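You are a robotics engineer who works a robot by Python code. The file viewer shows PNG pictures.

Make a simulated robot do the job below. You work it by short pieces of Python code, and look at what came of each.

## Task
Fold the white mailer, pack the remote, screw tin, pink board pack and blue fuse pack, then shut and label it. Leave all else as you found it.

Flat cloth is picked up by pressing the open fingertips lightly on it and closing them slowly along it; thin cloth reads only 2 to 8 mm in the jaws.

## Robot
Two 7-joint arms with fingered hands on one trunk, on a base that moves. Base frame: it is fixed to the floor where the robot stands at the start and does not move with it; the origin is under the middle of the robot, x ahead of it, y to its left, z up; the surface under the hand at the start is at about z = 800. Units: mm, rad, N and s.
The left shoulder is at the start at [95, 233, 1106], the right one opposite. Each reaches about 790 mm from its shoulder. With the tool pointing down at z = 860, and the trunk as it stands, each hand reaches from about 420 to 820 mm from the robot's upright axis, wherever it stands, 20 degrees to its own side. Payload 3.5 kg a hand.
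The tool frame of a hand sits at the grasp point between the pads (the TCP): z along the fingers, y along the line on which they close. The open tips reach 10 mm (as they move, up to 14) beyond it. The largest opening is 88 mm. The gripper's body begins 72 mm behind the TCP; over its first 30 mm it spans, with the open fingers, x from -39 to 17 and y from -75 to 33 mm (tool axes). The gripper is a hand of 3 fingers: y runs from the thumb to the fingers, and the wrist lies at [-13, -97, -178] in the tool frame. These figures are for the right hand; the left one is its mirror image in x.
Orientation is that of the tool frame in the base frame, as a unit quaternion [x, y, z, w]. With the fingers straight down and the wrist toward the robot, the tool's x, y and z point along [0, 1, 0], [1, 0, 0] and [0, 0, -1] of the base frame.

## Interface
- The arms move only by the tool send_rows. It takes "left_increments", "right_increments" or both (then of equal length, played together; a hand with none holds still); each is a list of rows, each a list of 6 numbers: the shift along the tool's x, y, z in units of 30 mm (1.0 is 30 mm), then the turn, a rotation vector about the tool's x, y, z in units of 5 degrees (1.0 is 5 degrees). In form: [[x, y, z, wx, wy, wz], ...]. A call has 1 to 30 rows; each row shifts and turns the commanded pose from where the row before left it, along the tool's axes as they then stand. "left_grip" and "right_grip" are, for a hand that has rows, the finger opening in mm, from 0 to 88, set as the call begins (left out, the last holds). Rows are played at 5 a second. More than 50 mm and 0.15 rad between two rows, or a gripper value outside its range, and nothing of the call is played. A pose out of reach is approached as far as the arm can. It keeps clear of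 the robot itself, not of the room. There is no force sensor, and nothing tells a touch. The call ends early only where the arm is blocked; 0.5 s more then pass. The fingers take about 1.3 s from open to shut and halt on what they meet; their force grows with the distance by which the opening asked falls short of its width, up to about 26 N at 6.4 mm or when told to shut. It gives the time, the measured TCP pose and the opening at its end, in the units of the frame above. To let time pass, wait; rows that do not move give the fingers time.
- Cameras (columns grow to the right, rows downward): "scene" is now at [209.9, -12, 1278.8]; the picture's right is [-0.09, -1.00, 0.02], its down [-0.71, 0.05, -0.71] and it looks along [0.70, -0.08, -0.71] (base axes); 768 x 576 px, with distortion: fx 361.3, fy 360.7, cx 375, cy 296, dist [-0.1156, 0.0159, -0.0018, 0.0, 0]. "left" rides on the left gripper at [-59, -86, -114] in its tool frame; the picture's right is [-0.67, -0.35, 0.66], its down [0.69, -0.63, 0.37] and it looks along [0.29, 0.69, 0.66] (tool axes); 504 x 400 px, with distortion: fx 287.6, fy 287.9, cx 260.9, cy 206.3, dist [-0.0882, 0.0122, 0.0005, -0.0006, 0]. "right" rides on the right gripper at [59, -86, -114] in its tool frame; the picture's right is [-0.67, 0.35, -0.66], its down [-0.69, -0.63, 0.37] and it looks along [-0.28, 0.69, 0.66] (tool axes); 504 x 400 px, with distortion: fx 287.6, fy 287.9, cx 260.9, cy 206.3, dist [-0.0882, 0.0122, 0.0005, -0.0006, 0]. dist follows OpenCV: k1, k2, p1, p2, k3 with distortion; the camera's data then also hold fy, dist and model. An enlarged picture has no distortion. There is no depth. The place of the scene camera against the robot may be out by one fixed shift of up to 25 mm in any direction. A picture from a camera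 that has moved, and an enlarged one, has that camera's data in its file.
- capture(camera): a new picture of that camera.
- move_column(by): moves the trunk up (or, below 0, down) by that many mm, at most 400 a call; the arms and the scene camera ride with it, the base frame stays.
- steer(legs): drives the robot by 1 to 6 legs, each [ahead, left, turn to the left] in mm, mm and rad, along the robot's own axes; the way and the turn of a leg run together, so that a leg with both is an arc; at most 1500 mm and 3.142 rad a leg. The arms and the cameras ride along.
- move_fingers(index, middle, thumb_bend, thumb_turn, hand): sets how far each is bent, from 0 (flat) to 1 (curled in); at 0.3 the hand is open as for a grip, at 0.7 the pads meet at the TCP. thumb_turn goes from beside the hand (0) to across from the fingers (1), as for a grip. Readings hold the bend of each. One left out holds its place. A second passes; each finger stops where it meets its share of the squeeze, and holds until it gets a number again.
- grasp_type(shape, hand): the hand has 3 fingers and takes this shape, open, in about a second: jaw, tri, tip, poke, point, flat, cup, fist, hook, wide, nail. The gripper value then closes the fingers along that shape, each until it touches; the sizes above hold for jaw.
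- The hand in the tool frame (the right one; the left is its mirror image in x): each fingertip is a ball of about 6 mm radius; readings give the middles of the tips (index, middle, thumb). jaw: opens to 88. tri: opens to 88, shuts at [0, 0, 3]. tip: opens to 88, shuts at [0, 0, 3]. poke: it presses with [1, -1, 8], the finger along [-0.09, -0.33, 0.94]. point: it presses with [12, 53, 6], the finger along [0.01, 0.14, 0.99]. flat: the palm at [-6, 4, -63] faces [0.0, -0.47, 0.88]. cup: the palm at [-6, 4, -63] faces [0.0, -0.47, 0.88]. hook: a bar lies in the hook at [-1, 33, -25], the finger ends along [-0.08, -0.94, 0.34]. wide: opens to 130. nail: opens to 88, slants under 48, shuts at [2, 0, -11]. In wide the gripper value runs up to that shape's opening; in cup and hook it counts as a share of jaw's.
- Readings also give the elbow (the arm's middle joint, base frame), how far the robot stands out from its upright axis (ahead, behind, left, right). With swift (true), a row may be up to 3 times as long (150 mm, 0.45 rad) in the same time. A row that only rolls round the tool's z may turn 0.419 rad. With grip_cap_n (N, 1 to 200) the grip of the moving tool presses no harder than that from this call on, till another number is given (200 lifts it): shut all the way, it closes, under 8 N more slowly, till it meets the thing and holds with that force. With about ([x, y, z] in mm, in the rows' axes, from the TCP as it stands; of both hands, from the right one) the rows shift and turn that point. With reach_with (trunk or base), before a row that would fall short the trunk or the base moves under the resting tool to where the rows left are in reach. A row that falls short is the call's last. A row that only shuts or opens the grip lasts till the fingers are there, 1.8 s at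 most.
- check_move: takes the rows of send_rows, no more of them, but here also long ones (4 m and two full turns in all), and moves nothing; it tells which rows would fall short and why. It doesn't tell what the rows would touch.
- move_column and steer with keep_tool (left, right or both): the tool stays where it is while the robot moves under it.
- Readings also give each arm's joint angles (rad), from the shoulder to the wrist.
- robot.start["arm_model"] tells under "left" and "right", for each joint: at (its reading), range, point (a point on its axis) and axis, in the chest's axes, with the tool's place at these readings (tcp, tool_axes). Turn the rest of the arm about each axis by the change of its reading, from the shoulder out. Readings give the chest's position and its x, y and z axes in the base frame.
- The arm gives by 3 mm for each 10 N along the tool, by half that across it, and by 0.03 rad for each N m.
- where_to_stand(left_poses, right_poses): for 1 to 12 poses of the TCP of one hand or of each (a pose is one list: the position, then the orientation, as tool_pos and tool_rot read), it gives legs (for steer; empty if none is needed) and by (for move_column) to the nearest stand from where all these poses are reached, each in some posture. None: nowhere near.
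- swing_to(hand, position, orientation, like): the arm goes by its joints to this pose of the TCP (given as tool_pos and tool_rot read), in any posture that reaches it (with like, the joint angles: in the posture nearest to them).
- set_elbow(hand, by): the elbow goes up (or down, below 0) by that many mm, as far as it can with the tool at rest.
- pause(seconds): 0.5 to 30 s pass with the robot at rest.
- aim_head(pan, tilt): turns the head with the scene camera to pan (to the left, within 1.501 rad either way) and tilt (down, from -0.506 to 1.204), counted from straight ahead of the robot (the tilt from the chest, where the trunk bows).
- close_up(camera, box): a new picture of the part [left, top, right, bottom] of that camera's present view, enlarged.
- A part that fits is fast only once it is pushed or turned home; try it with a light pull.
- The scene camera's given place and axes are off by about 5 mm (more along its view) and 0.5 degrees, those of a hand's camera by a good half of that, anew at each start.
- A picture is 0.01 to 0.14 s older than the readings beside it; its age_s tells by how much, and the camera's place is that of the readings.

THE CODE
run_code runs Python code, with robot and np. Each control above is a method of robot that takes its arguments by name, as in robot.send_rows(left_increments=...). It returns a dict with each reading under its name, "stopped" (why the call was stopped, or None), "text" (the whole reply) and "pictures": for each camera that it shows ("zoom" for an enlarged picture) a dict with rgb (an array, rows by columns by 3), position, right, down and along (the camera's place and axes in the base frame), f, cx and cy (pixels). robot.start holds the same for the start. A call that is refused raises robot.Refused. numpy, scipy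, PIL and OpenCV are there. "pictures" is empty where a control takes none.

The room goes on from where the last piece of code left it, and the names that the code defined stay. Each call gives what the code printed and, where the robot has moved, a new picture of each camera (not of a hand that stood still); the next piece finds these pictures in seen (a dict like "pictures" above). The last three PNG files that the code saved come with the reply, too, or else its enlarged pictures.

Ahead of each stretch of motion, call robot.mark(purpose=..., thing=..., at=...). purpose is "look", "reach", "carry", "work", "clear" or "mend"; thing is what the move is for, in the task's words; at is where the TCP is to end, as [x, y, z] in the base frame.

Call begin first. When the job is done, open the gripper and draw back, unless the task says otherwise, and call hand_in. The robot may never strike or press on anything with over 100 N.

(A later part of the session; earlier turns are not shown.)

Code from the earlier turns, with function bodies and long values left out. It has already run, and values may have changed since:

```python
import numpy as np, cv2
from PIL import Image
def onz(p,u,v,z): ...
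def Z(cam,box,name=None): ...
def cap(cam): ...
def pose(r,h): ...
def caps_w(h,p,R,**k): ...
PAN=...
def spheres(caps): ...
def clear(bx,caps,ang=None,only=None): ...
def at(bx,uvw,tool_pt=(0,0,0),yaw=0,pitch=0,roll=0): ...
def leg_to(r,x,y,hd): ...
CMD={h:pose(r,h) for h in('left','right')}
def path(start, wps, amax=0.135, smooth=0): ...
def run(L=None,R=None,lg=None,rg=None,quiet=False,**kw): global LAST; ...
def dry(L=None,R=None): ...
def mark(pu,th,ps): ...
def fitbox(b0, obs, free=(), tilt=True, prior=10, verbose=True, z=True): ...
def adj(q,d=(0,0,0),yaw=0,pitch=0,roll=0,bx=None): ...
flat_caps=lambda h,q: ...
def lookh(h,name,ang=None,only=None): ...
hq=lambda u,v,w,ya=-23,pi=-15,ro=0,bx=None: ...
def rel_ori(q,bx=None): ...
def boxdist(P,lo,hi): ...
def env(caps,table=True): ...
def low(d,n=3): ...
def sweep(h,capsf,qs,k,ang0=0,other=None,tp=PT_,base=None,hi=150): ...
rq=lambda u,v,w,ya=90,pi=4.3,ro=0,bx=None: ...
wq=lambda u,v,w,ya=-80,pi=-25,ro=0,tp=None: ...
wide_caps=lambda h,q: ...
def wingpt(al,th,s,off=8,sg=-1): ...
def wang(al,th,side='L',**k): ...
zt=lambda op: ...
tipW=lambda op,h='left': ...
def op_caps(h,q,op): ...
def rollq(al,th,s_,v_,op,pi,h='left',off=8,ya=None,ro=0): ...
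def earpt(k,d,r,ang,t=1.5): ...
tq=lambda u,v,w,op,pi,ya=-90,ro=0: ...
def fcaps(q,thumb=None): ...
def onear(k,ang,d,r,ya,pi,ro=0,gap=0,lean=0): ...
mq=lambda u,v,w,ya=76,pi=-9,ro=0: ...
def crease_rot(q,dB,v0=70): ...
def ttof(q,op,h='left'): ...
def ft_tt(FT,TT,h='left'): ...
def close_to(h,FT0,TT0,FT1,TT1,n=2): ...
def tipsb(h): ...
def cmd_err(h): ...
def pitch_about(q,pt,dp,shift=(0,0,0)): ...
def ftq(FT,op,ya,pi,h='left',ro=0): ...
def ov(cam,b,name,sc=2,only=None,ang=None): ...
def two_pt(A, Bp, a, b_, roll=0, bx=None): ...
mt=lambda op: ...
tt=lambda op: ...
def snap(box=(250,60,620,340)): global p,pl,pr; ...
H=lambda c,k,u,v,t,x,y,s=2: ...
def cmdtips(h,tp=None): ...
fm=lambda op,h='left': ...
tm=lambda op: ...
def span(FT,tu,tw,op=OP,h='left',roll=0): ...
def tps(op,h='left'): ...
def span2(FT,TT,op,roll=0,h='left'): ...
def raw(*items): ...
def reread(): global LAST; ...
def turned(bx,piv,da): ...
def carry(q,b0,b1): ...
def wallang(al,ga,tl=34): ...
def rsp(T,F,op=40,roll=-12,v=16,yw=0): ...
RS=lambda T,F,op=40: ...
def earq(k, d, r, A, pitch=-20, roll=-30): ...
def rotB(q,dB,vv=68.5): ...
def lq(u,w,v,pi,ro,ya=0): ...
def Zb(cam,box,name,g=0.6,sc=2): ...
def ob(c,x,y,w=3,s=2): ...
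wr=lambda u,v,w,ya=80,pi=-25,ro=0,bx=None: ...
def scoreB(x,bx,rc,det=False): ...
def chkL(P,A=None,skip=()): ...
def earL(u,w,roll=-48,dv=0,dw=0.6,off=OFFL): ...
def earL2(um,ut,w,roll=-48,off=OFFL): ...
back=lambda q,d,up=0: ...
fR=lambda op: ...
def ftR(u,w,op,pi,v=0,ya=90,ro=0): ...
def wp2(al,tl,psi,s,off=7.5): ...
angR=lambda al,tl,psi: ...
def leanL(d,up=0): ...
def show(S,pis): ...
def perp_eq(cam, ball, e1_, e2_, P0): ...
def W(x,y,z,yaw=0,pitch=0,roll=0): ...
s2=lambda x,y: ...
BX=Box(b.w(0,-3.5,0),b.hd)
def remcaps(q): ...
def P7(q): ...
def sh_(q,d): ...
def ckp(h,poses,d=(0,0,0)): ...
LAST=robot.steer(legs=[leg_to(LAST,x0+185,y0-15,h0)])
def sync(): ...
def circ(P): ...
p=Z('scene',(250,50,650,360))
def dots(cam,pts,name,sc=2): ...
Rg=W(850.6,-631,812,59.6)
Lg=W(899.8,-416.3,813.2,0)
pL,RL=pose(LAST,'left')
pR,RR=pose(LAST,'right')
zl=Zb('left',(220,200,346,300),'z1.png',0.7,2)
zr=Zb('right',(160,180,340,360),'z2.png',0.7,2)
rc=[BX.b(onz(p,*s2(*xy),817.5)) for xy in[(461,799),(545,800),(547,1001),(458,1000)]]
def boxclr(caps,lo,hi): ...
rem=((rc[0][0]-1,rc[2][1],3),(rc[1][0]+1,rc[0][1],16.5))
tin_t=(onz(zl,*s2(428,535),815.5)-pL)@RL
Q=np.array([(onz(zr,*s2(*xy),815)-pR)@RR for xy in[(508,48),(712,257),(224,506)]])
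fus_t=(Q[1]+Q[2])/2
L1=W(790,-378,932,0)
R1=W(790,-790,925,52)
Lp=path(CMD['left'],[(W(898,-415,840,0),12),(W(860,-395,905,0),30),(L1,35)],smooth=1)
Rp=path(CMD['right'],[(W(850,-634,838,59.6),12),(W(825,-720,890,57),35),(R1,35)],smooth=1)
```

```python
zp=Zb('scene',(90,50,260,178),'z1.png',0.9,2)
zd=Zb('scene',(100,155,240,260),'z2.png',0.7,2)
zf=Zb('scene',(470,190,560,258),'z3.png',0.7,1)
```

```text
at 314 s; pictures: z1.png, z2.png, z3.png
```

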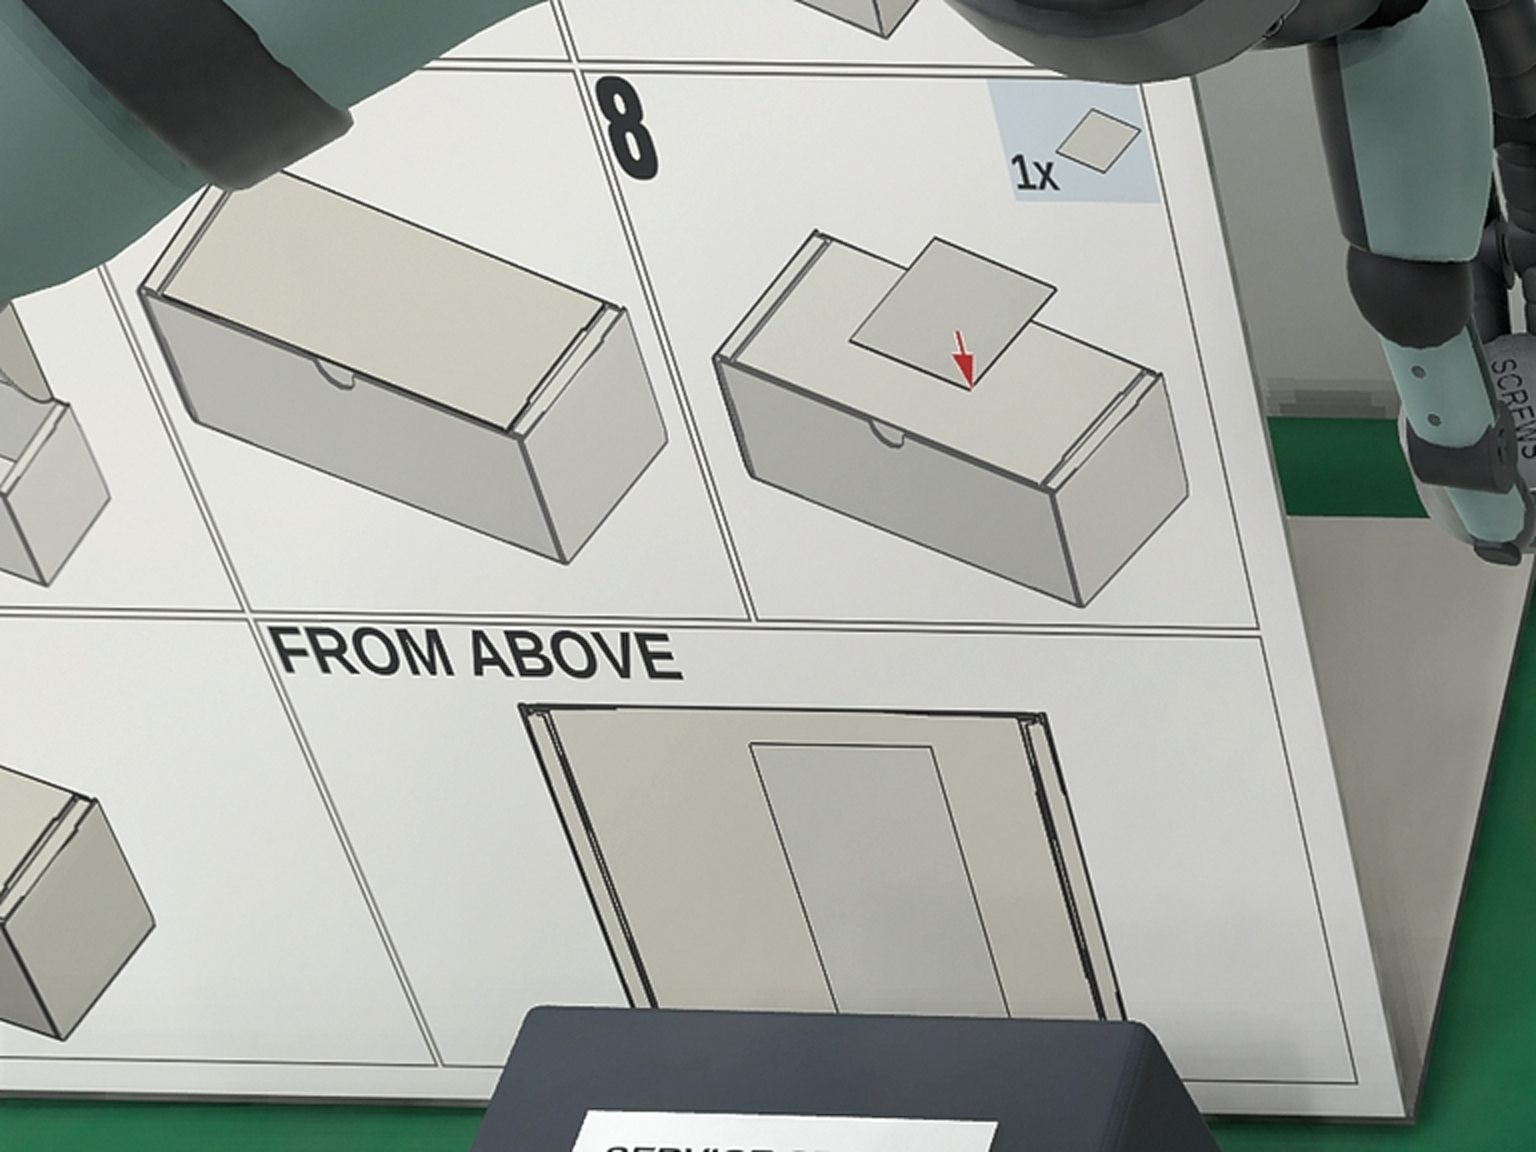

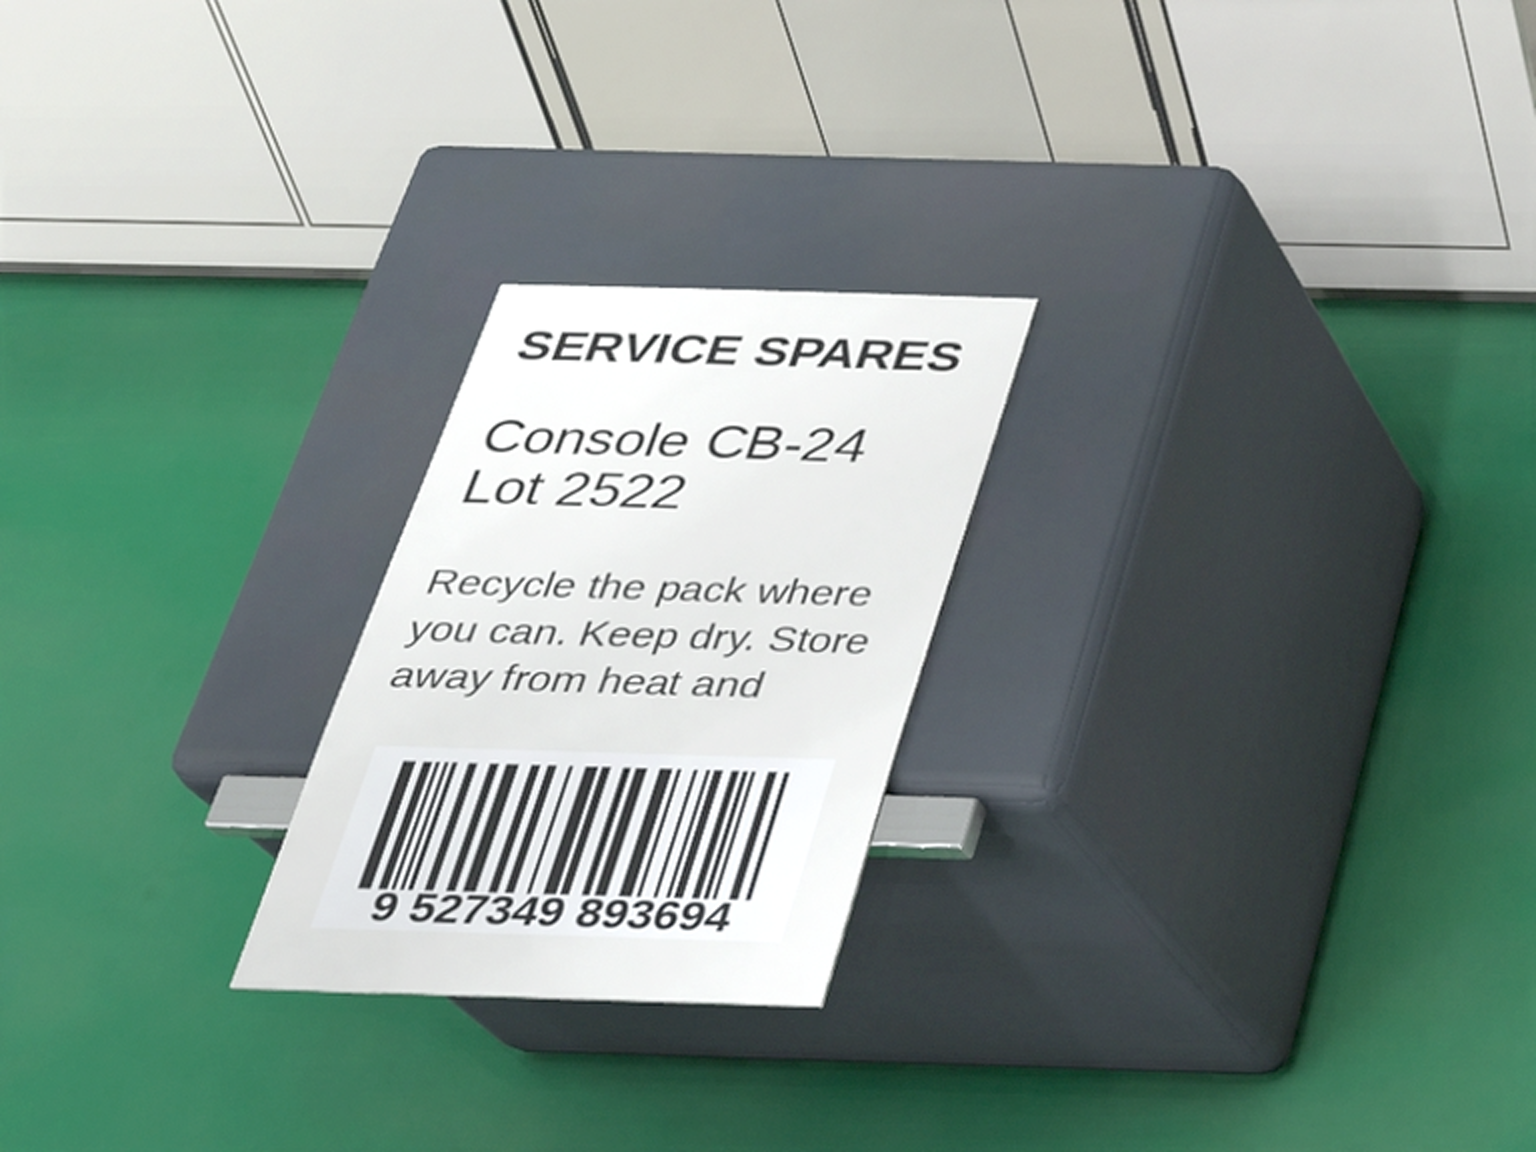

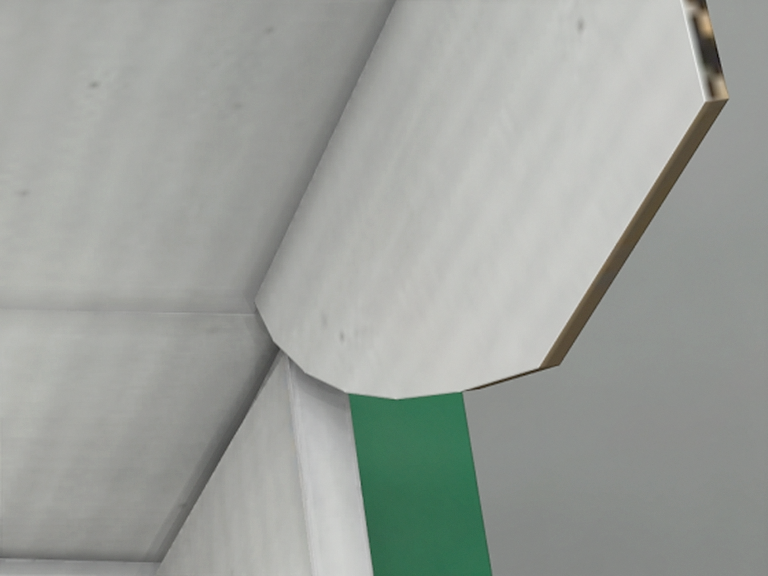

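```python
LAB_OBS=[(zd,*s2(*xy)) for xy in[(499,284),(1038,298),(823,1007),(230,988)]]; BAR_OBS=[(zd,*s2(*xy)) for xy in[(206,824),(966,851)]]
x0,y0,h0=LAST['robot x, y, heading']
LAST=robot.steer(legs=[leg_to(LAST,x0-145,y0-8,h0)])
print(LAST['stopped'],LAST['robot x, y, heading'],LAST['left_tool_pos'],LAST['right_tool_pos'],LAST['time'])
sync()
p=Z('scene',(240,20,620,305)); ov(p,BX,'z1.png',2)
```

```text
None [1.0, -543.6, -0.019] [645.5, -386.6, 932.4] [646.3, -798.2, 925.1] 315.6
at 316 s; pictures: scene, right, left, z1.png
```

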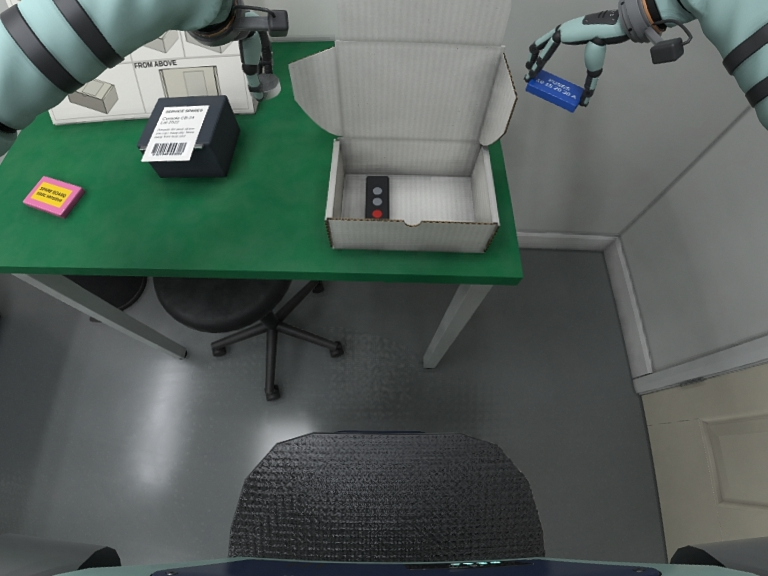

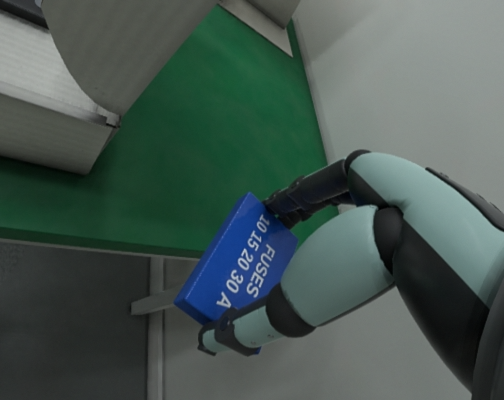

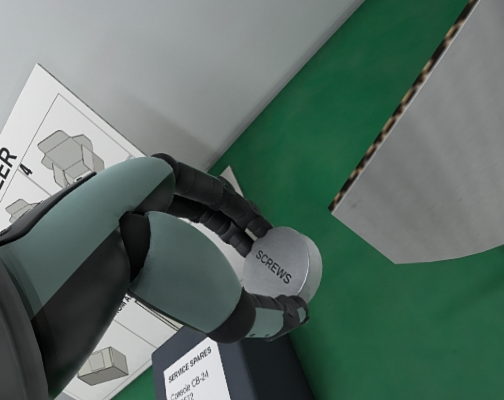

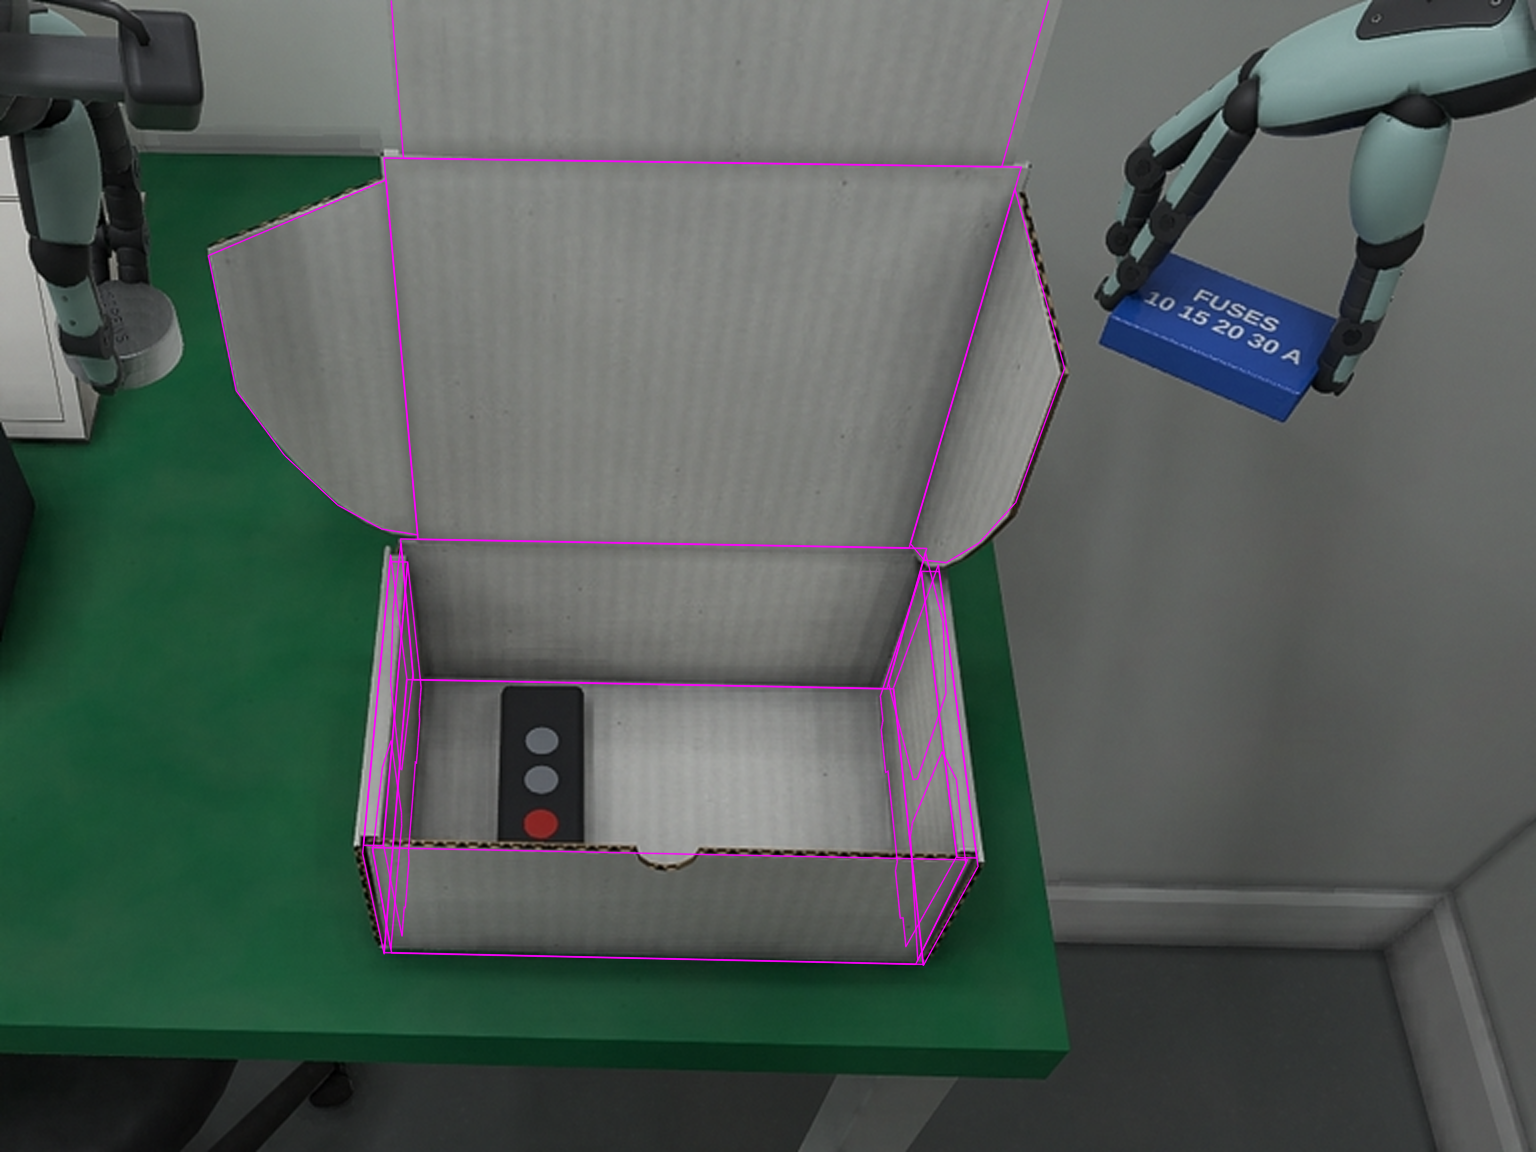

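```python
zh=Zb('right',(0,20,200,180),'z1.png',0.55,2)
im=Image.open('z1.png'); c=dict(zh); c['rgb']=np.array(im.resize((zh['rgb'].shape[1],zh['rgb'].shape[0]))); ov(c,BX,'z2.png',2)
zh2=Zb('right',(70,85,154,152),'z3.png',0.55,2)
```

```text
at 316 s; pictures: z1.png, z2.png, z3.png
```

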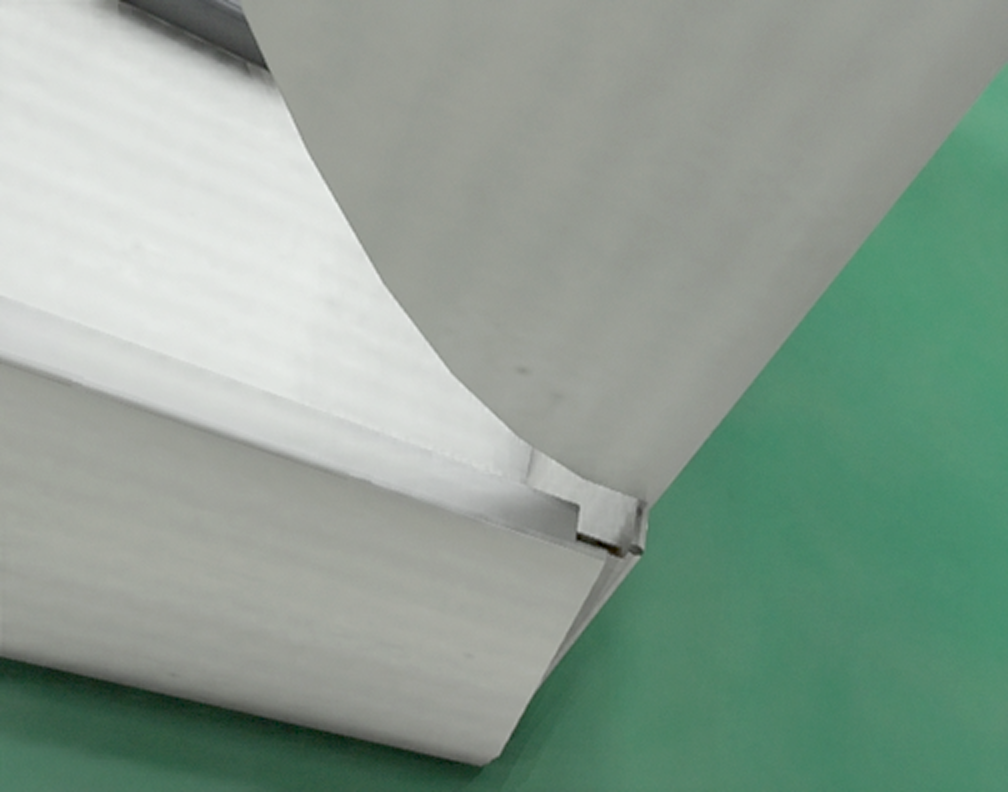

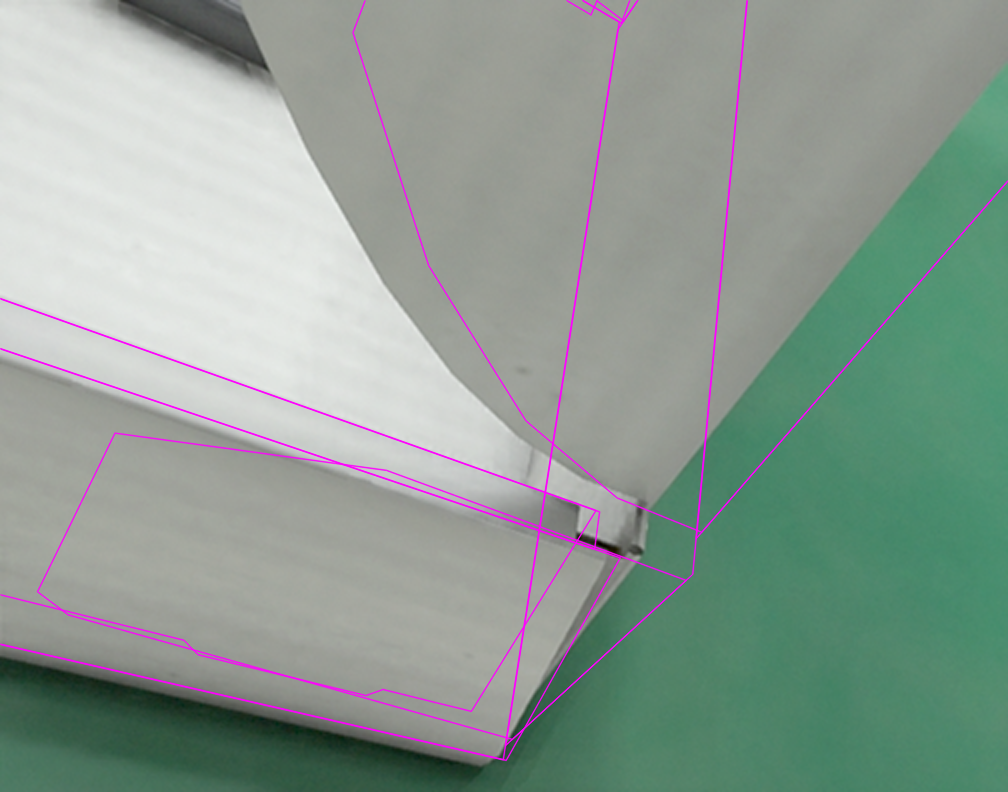

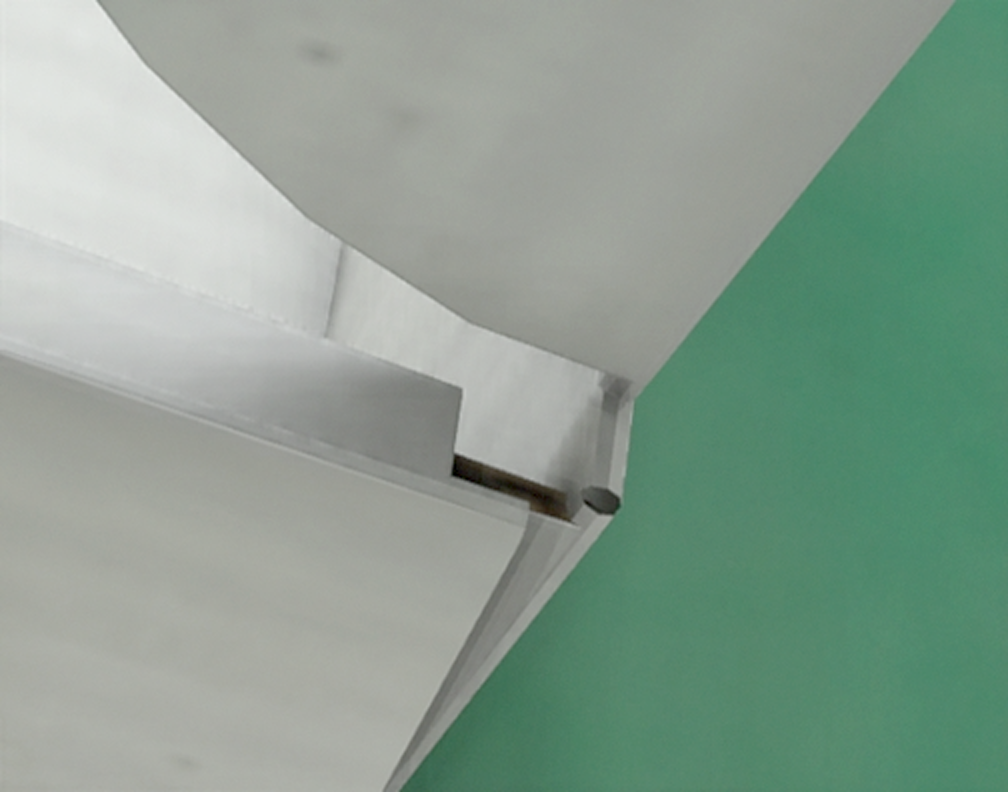

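```python
pl=cap('left')
obs=[H(p,'F',-105,-138,1.5,361,840),H(p,'F',105,-138,1.5,975,857),H(p,'lid',-98,272,1.5,383,154),H(p,'lid',98,272,1.5,1030,166),
H(p,'dL',-158,245,1.5,208,251),H(p,'dL',-158,200,1.5,236,391),H(p,'dR',158,245,1.5,1066,371),H(p,'dR',158,200,1.5,1017,515),
H(p,'oL',-108,-70.5,0,381,948),H(p,'oR',108,-70.5,0,924,964),
H(zf,'dR',158,245,1.5,716,99,1),H(zf,'dR',158,200,1.5,550,367,1),
H(zh,'B',105,138,1.5,636,549),H(zh,'oR',108,70.5,0,490,765),H(zh,'dR',98,140,0,642,503),
H(pl,'dL',-158,245,1.5,330,210,1),H(pl,'dL',-158,200,3,396,263,1)]
b=fitbox(BX,obs,free=('F','B','lid','dL','dR'),tilt=False,z=True)
```

```text
o [ 520.3 -590.1  805. ] rel [ 0.6 -1.3  4. ] hd -2.6 tilt [0. 0. 0.] {'oL': 90.0, 'tL': 90.0, 'iL': 90.0, 'F': 92.7, 'B': 86.7, 'eBR': 87.4, 'eFR': 87.0, 'lid': -3.0, 'dR': 81.5, 'oR': 90.0, 'eFL': 90.0, 'eBL': 90.0, 'tR': 90.0, 'iR': 90.0, 'dL': 4.6}
res [3.3 1.7 1.  2.2 1.3 0.7 0.9 1.9 1.1 2.4 0.2 1.5 1.6 1.2 0.6 0.5 0.5]
at 316 s; pictures: none, as the robot has not moved
```

```python
BX=b
def atz(u,v,z,tool_pt=(0,0,0),yaw=0,pitch=0,roll=0): return at(BX,(u,v,z-BX.o[2]),tool_pt,yaw,pitch,roll)
rc=[BX.b(onz(p,*s2(*xy),818)) for xy in[(502,687),(583,688)]]; print(rc)
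rem=((rc[0][0]-1,-37,0),(rc[1][0]+1,53,13))
tt=np.array([tin_t[0],tin_t[1],0])
Lpl=atz(1,6,817.5,tt,yaw=-25)
Lp=path(CMD['left'],[(W(560,-392,930,-3),35),(atz(-95,-15,920,yaw=-15),38),(atz(-8,0,905,tt,yaw=-25),35),(atz(1,6,845,tt,yaw=-25),25),(Lpl,10)],smooth=1)
def tincaps(q): p_,R_=q; c=p_+R_@(tt+[0,0,4.5]); return [('tin',c+R_@[15*np.cos(a),15*np.sin(a),0],c+R_@[15*np.cos(a+1.05),15*np.sin(a+1.05),0],7) for a in np.arange(0,6.2,1.05)]
NB=[k for k in PAN if k!='base']
for q in Lp:
    c=caps_w('left',*q,tips=tps(52,'left'))+tincaps(q); print(BX.b(q[0]),low(clear(BX,c,only=NB),2),boxclr(c,*rem),low(env(c,False),1))
dry(Lp)
```

```text
[array([-65.6,  53.3,  13. ]), array([-30.9,  54. ,  13. ])]
[-205.4   82.7  126.4] [('dL', 25.7, 'tin'), ('lid', 84.3, 'tin')] (158.7, 'tin') [('disp', 75.6, 'tin')]
[-198.7   51.6  125.3] [('dL', 29.5, 'idx'), ('oL', 81.8, 'tin')] (151.4, 'tin') [('disp', 80.1, 'tin')]
[-181.5   27.2  123.3] [('dL', 12.9, 'idx'), ('oL', 67.3, 'tin')] (138.1, 'tin') [('disp', 98.4, 'tin')]
[-152.8   10.2  120.5] [('dL', 16.9, 'mid'), ('tL', 46.1, 'tin')] (118.2, 'tin') [('disp', 127.3, 'tin')]
[-119.9   -2.8  117.2] [('dL', 31.6, 'mid'), ('tL', 33.7, 'tin')] (100.0, 'tin') [('disp', 159.6, 'tin')]
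[-87.4  -9.  113.2] [('tL', 29.7, 'tin'), ('iL', 31.2, 'tin')] (89.0, 'tin') [('disp', 190.2, 'tin')]
[-55.2  -5.5 108.2] [('lid', 35.4, 'mid'), ('tL', 37.0, 'tin')] (83.7, 'tin') [('disp', 218.1, 'tin')]
[-26.6   1.5 100.8] [('lid', 27.8, 'mid'), ('B', 40.0, 'midtip')] (76.3, 'tin') [('disp', 242.8, 'tin')]
[-8.4  6.5 86.7] [('lid', 21.4, 'mid'), ('B', 29.0, 'midtip')] (62.5, 'tin') [('disp', 258.7, 'tin')]
[-1.1  9.6 65.8] [('lid', 16.2, 'mid'), ('B', 20.2, 'mid')] (43.1, 'tin') [('disp', 255.3, 'wrist')]
[ 1.6 11.4 45.5] [('lid', 12.2, 'mid'), ('B', 12.3, 'mid')] (25.3, 'tin') [('disp', 248.1, 'wrist')]
[ 2.7 12.1 31.8] [('B', 10.5, 'mid'), ('lid', 12.9, 'mid')] (15.4, 'tin') [('disp', 243.4, 'wrist')]
[ 2.8 12.2 22. ] [('B', 9.9, 'mid'), ('lid', 15.5, 'mid')] (10.9, 'tin') [('disp', 240.1, 'wrist')]
[ 2.8 12.2 12.5] [('B', 9.4, 'mid'), ('lid', 18.0, 'mid')] (10.3, 'tin') [('disp', 237.0, 'wrist')]
14 rows; ['every row is in reach']
at 316 s; pictures: scene
```

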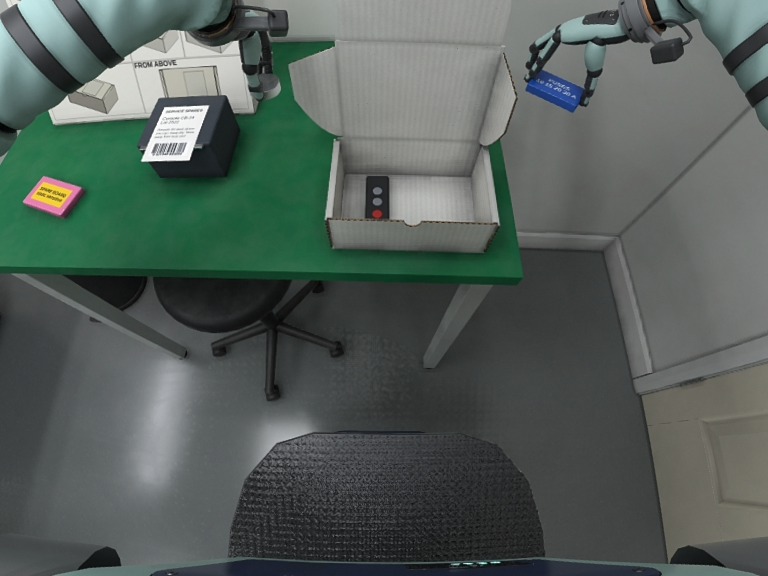

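```python
Lpl=atz(-1,3,817.5,tt,yaw=-22)
Lp=path(CMD['left'],[(W(540,-385,928,-3),36),(atz(-95,-20,920,yaw=-15),38),(atz(-10,-3,905,tt,yaw=-22),35),(atz(-1,3,845,tt,yaw=-22),25),(Lpl,10)],smooth=1)
print([low(clear(BX,caps_w('left',*q,tips=tps(44,'left'))+tincaps(q),only=NB),1)[0][1] for q in Lp])
mark('carry','screw tin',Lpl)
run(Lp); print(pose(LAST,'left')[0]); snap((240,20,620,305))
```

```text
[28.4, 37.4, 33.2, 31.4, 35.7, 30.9, 32.2, 34.6, 27.0, 21.3, 17.0, 15.2, 14.4, 13.9]
left uvw [ 0.   8.3 11.6] err [-0.4 -1.  -0.9] rot(deg) [0.2 0.3 0. ] open 34.6 [0.55, 0.56, 0.54, 1.0] tips [[-4.7, 22.3, 3.3], [9.7, 20.9, 2.9], [-0.1, -26.0, 2.4]]
right uvw [202.6 135.3 120.4] err [ 0.5 -0.1  0.3] rot(deg) [ 0.  -0.  -0.1] open 75.7 [0.35, 0.39, 0.36, 0.99] tips [[4.7, 41.5, 5.6], [-8.7, 40.9, 2.7], [0.0, -41.9, 3.4]]
t 318.7 stopped None chest [42.1, -548.0, 1093.7]
[ 528.6 -590.5  816.6]
at 319 s; pictures: scene, left, z1.png, z2.png, z3.png
```

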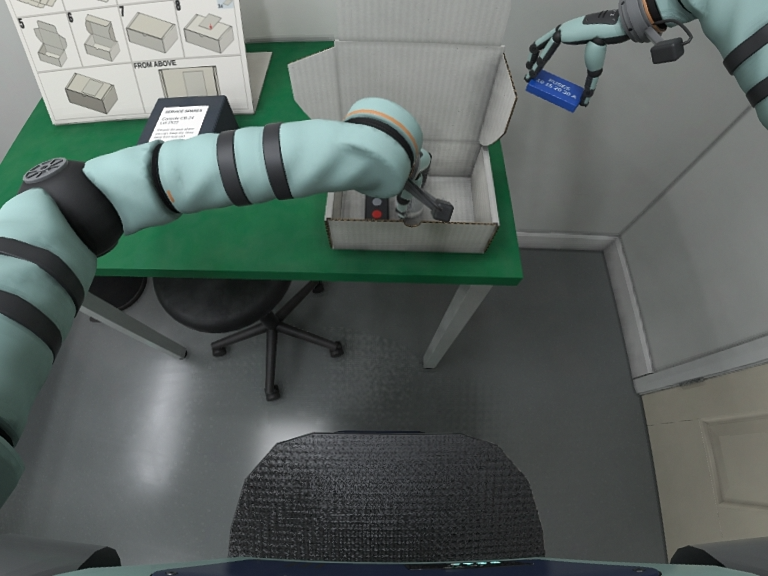

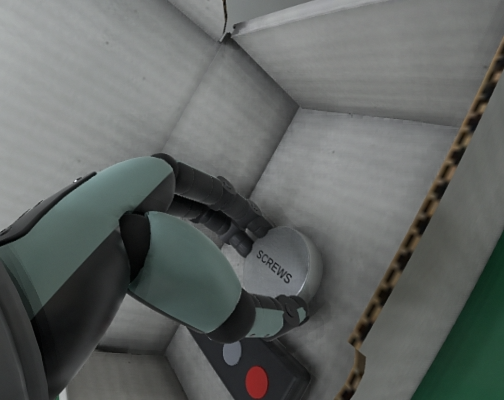

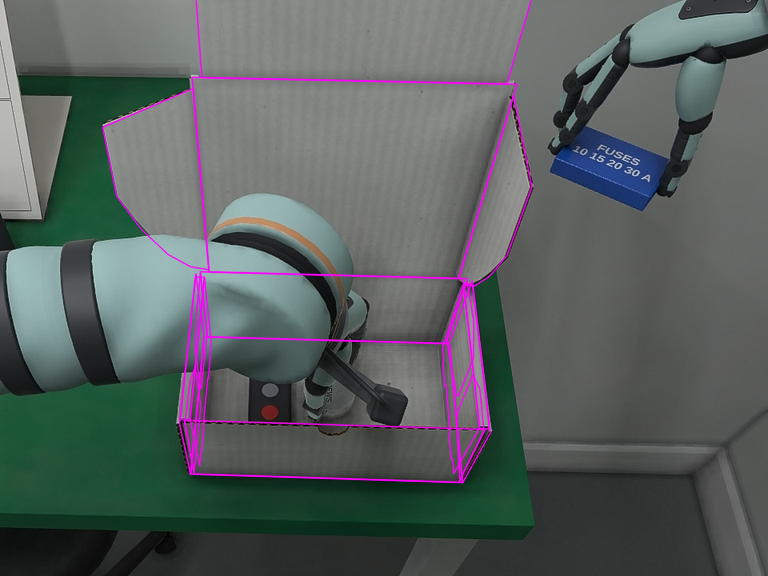

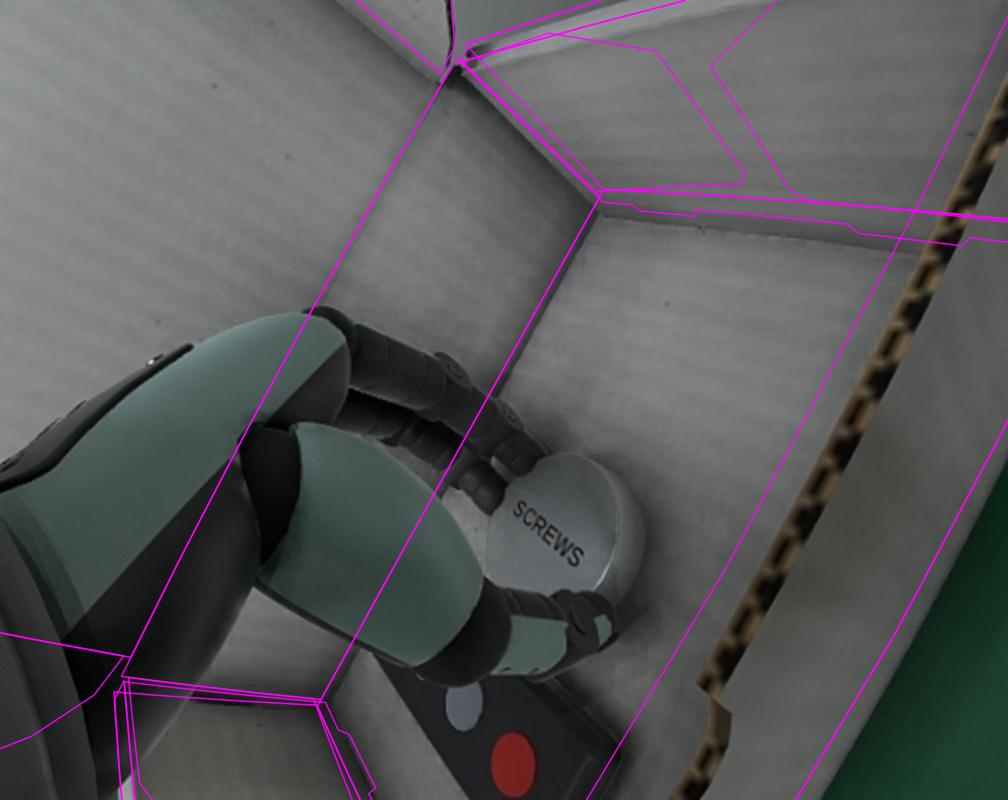

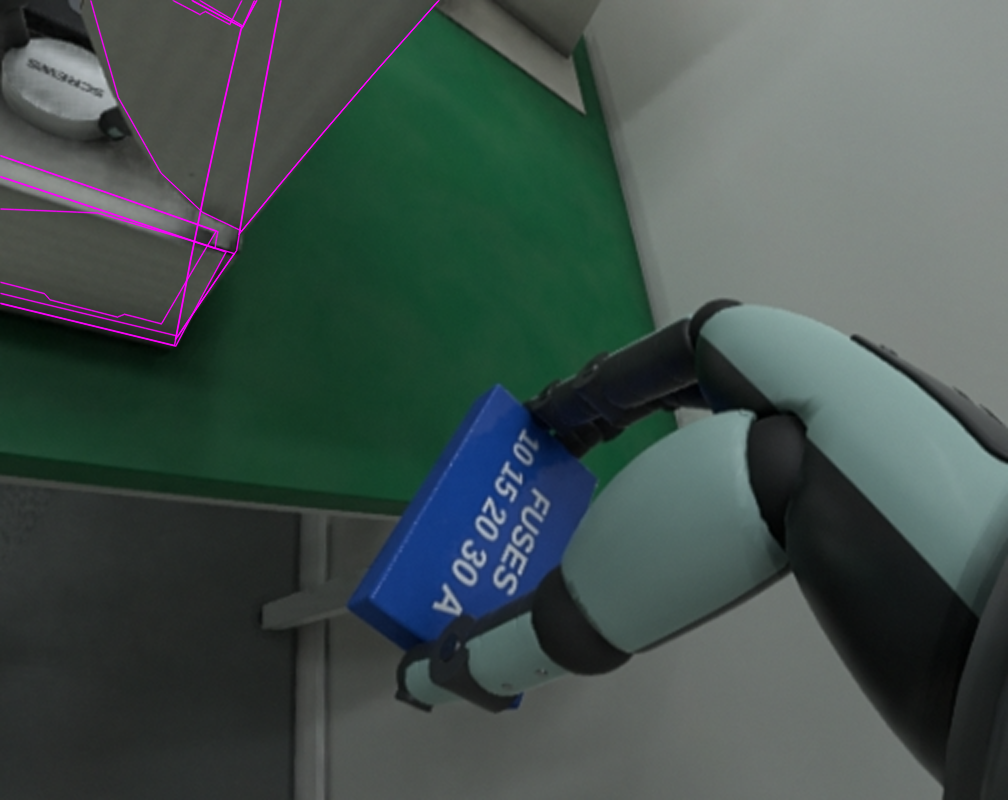

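```python
PK=np.array([568,11.]); Lpre=W(*PK,838,-19.9)
Lp=path(CMD['left'],[(adj(Lpl,(0,-4,25)),14),(adj(Lpl,(-8,-12,90)),30),(W(490,-440,920,-22),42),(W(490,-150,915,-20),45),(W(560,-5,875,-19.9),40),(Lpre,20)],smooth=1)
for q in [Lpl]+Lp:
    c=caps_w('left',*q,tips=tps(74,'left')); print(q[0],low(clear(BX,c,only=NB),1),boxclr(c,*rem),low(env(c,False),1))
dry(Lp+[W(*PK,813,-19.9)])
```

```text
[ 529.5 -591.   817.5] [('B', 7.1, 'mid')] (6.9, 'thumb') [('disp', 239.7, 'wrist')]
[ 527.4 -590.8  831.2] [('B', 10.0, 'mid')] (12.1, 'thumbtip') [('disp', 244.8, 'wrist')]
[ 524.9 -589.6  849. ] [('lid', 13.8, 'mid')] (26.0, 'thumbtip') [('disp', 251.5, 'wrist')]
[ 521.8 -586.7  874. ] [('F', 19.1, 'thumb')] (49.2, 'thumbtip') [('disp', 261.2, 'wrist')]
[ 517.6 -575.8  897.3] [('F', 24.6, 'thumbtip')] (71.6, 'thumbtip') [('disp', 264.0, 'wrist')]
[ 511.4 -548.6  909.2] [('F', 30.1, 'thumbtip')] (81.5, 'midtip') [('disp', 246.3, 'thumb')]
[ 503.9 -510.9  913.8] [('tL', 29.7, 'thumbtip')] (86.1, 'idxtip') [('disp', 211.3, 'midtip')]
[ 496.6 -471.4  917. ] [('tL', 30.4, 'idxtip')] (94.5, 'idxtip') [('disp', 175.1, 'midtip')]
[ 491.5 -430.7  919. ] [('tL', 43.3, 'idxtip')] (115.3, 'idxtip') [('disp', 139.2, 'midtip')]
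[ 490.  -388.3  919.1] [('dL', 70.1, 'idx')] (144.6, 'idxtip') [('disp', 103.6, 'midtip')]
[ 490.  -345.2  918.4] [('dL', 93.7, 'idx')] (179.3, 'idxtip') [('disp', 73.2, 'midtip')]
[ 490.  -302.1  917.6] [('dL', 127.4, 'idx')] (217.0, 'idxtip') [('label', 41.3, 'midtip')]
[ 490.  -259.   916.9] [('dL', 165.5, 'idx')] (256.5, 'idxtip') [('label', 33.7, 'midtip')]
[ 490.  -215.9  916.1] [('dL', 205.5, 'idx')] (297.0, 'idxtip') [('label', 33.1, 'midtip')]
[ 491.9 -173.9  914.4] [('dL', 245.0, 'idx')] (336.8, 'idxtip') [('label', 34.0, 'idxtip')]
[ 499.8 -135.4  909.5] [('dL', 280.3, 'idx')] (373.2, 'idxtip') [('label', 48.7, 'idxtip')]
[ 513.8 -100.7  901.4] [('dL', 312.0, 'idx')] (406.1, 'idxtip') [('disp', 64.8, 'idxtip')]
[530.  -67.2 892.2] [('dL', 343.6, 'idx')] (438.1, 'idxtip') [('disp', 88.0, 'idxtip')]
[545.7 -34.6 882.6] [('dL', 375.5, 'idx')] (469.7, 'idxtip') [('disp', 117.9, 'idx')]
[557.9  -9.5 870.8] [('dL', 401.0, 'idx')] (489.7, 'cam') [('disp', 142.5, 'idx')]
[564.3   3.5 855.3] [('dL', 415.4, 'cam')] (496.9, 'cam') [('poster', 139.6, 'midtip')]
[568.  11. 838.] [('dL', 420.4, 'cam')] (499.1, 'cam') [('poster', 132.9, 'mid')]
22 rows; ['every row is in reach']
at 319 s; pictures: scene
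```

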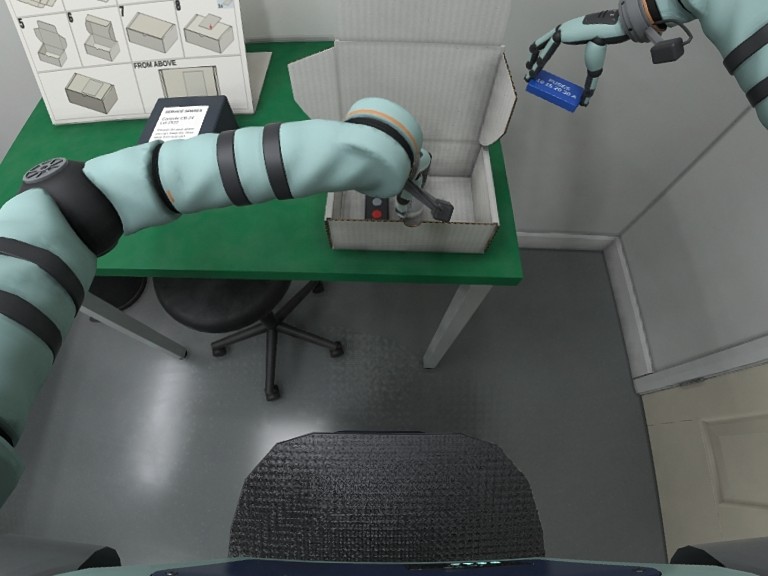

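```python
mark('reach','pink board pack',W(*PK,813,-19.9))
run([Lpl,Lpl]+Lp,lg=74); print(pose(LAST,'left')[0]); pl=cap('left')
def rect(c,hd,a,b,z): e1=np.array([np.cos(np.radians(hd)),np.sin(np.radians(hd))]); e2=np.array([-e1[1],e1[0]]); return [[*(c+e1*a*i+e2*b*j),z] for i,j in[(1,1),(1,-1),(-1,-1),(-1,1),(0,0)]]
dots(pl,rect(PK,-19.9,29,48,815)+rect(PK,-19.9,18.1,38.3,815),'z1.png')
```

```text
left uvw [-602.3   18.4   33.1] err [ 0.4 -1.7  0.1] rot(deg) [ 0.1  0.2 -0.1] open 76.0 [0.36, 0.37, 0.35, 0.98] tips [[-5.0, 43.0, 4.6], [9.7, 42.7, 3.9], [1.1, -44.5, 3.0]]
right uvw [200.5 136.2 120.5] err [-1.6  0.8  0.4] rot(deg) [-0.1 -0.2 -0.1] open 75.8 [0.35, 0.39, 0.36, 0.99] tips [[5.2, 41.4, 6.0], [-9.3, 40.1, 2.7], [0.0, -41.9, 3.4]]
t 325.6 stopped None chest [39.8, -546.1, 1095.2]
[566.3  10.7 838.1]
at 326 s; pictures: scene, left, z1.png
```

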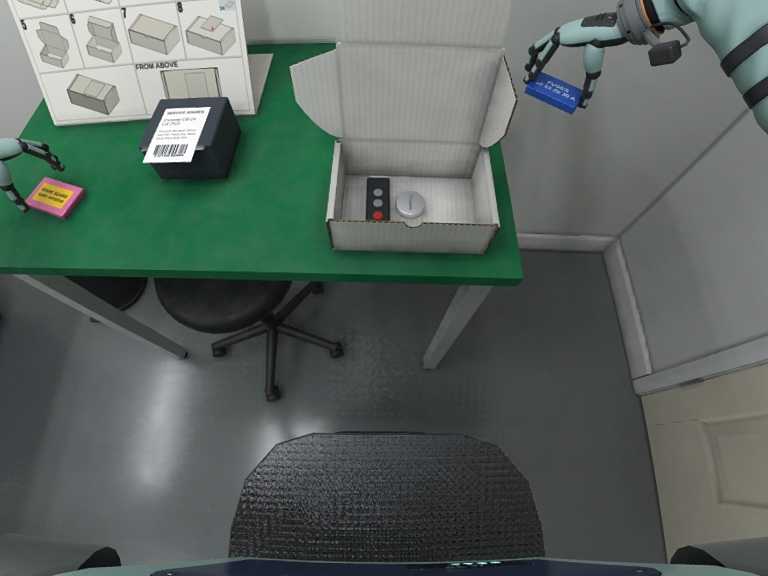

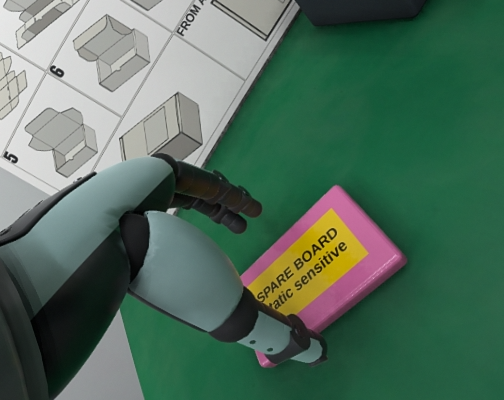

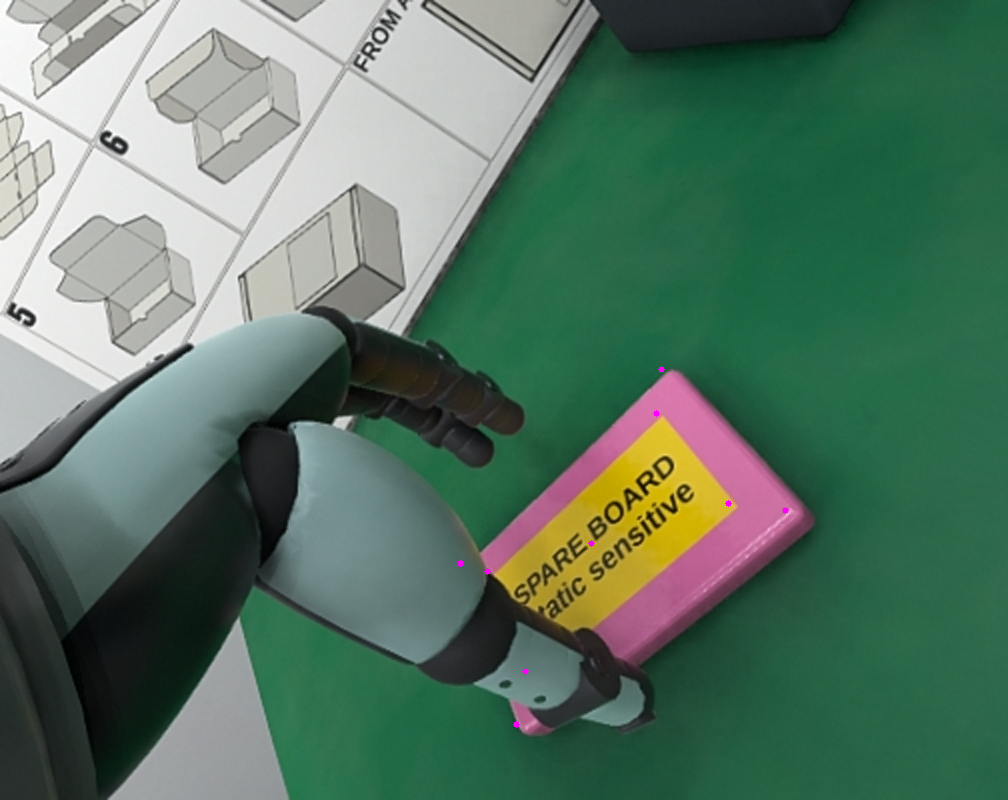

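```python
c1=onz(pl,*s2(663,416),815); c2=onz(pl,*s2(737,507),815); e=c1-c2; hd=np.degrees(np.arctan2(e[1],e[0])); e1_=e/np.linalg.norm(e); PKc=(c1+c2)/2+38.3*np.array([-e1_[1],e1_[0],0]); print(PKc,hd)
Lg=W(PKc[0]+2,PKc[1],814,-19.9)
run(path(CMD['left'],[(Lg,10)]),quiet=True); print(pose(LAST,'left')[0])
run([Lg]*5,lg=0,grip_cap_n=14); print(pose(LAST,'left')[0])
```

```text
[565.2  10.7 815. ] -19.75523358387618
[567.6  10.2 814.4]
left uvw [-601.8   19.8    9.7] err [0.5 0.5 0.7] rot(deg) [ 0.1  0.2 -0.1] open 54.6 [0.46, 0.46, 0.45, 0.99] tips [[-4.8, 33.0, 2.6], [9.9, 32.6, 3.1], [-0.8, -35.4, 2.2]]
right uvw [200.4 136.1 120.6] err [-1.7  0.7  0.5] rot(deg) [-0.1 -0.2 -0.1] open 75.8 [0.35, 0.39, 0.36, 0.99] tips [[5.1, 41.0, 4.8], [-9.0, 41.0, 2.6], [0.0, -41.9, 3.4]]
t 328.7 stopped None chest [39.8, -546.0, 1095.2]
[567.7  10.2 814.7]
at 329 s; pictures: scene, left
```

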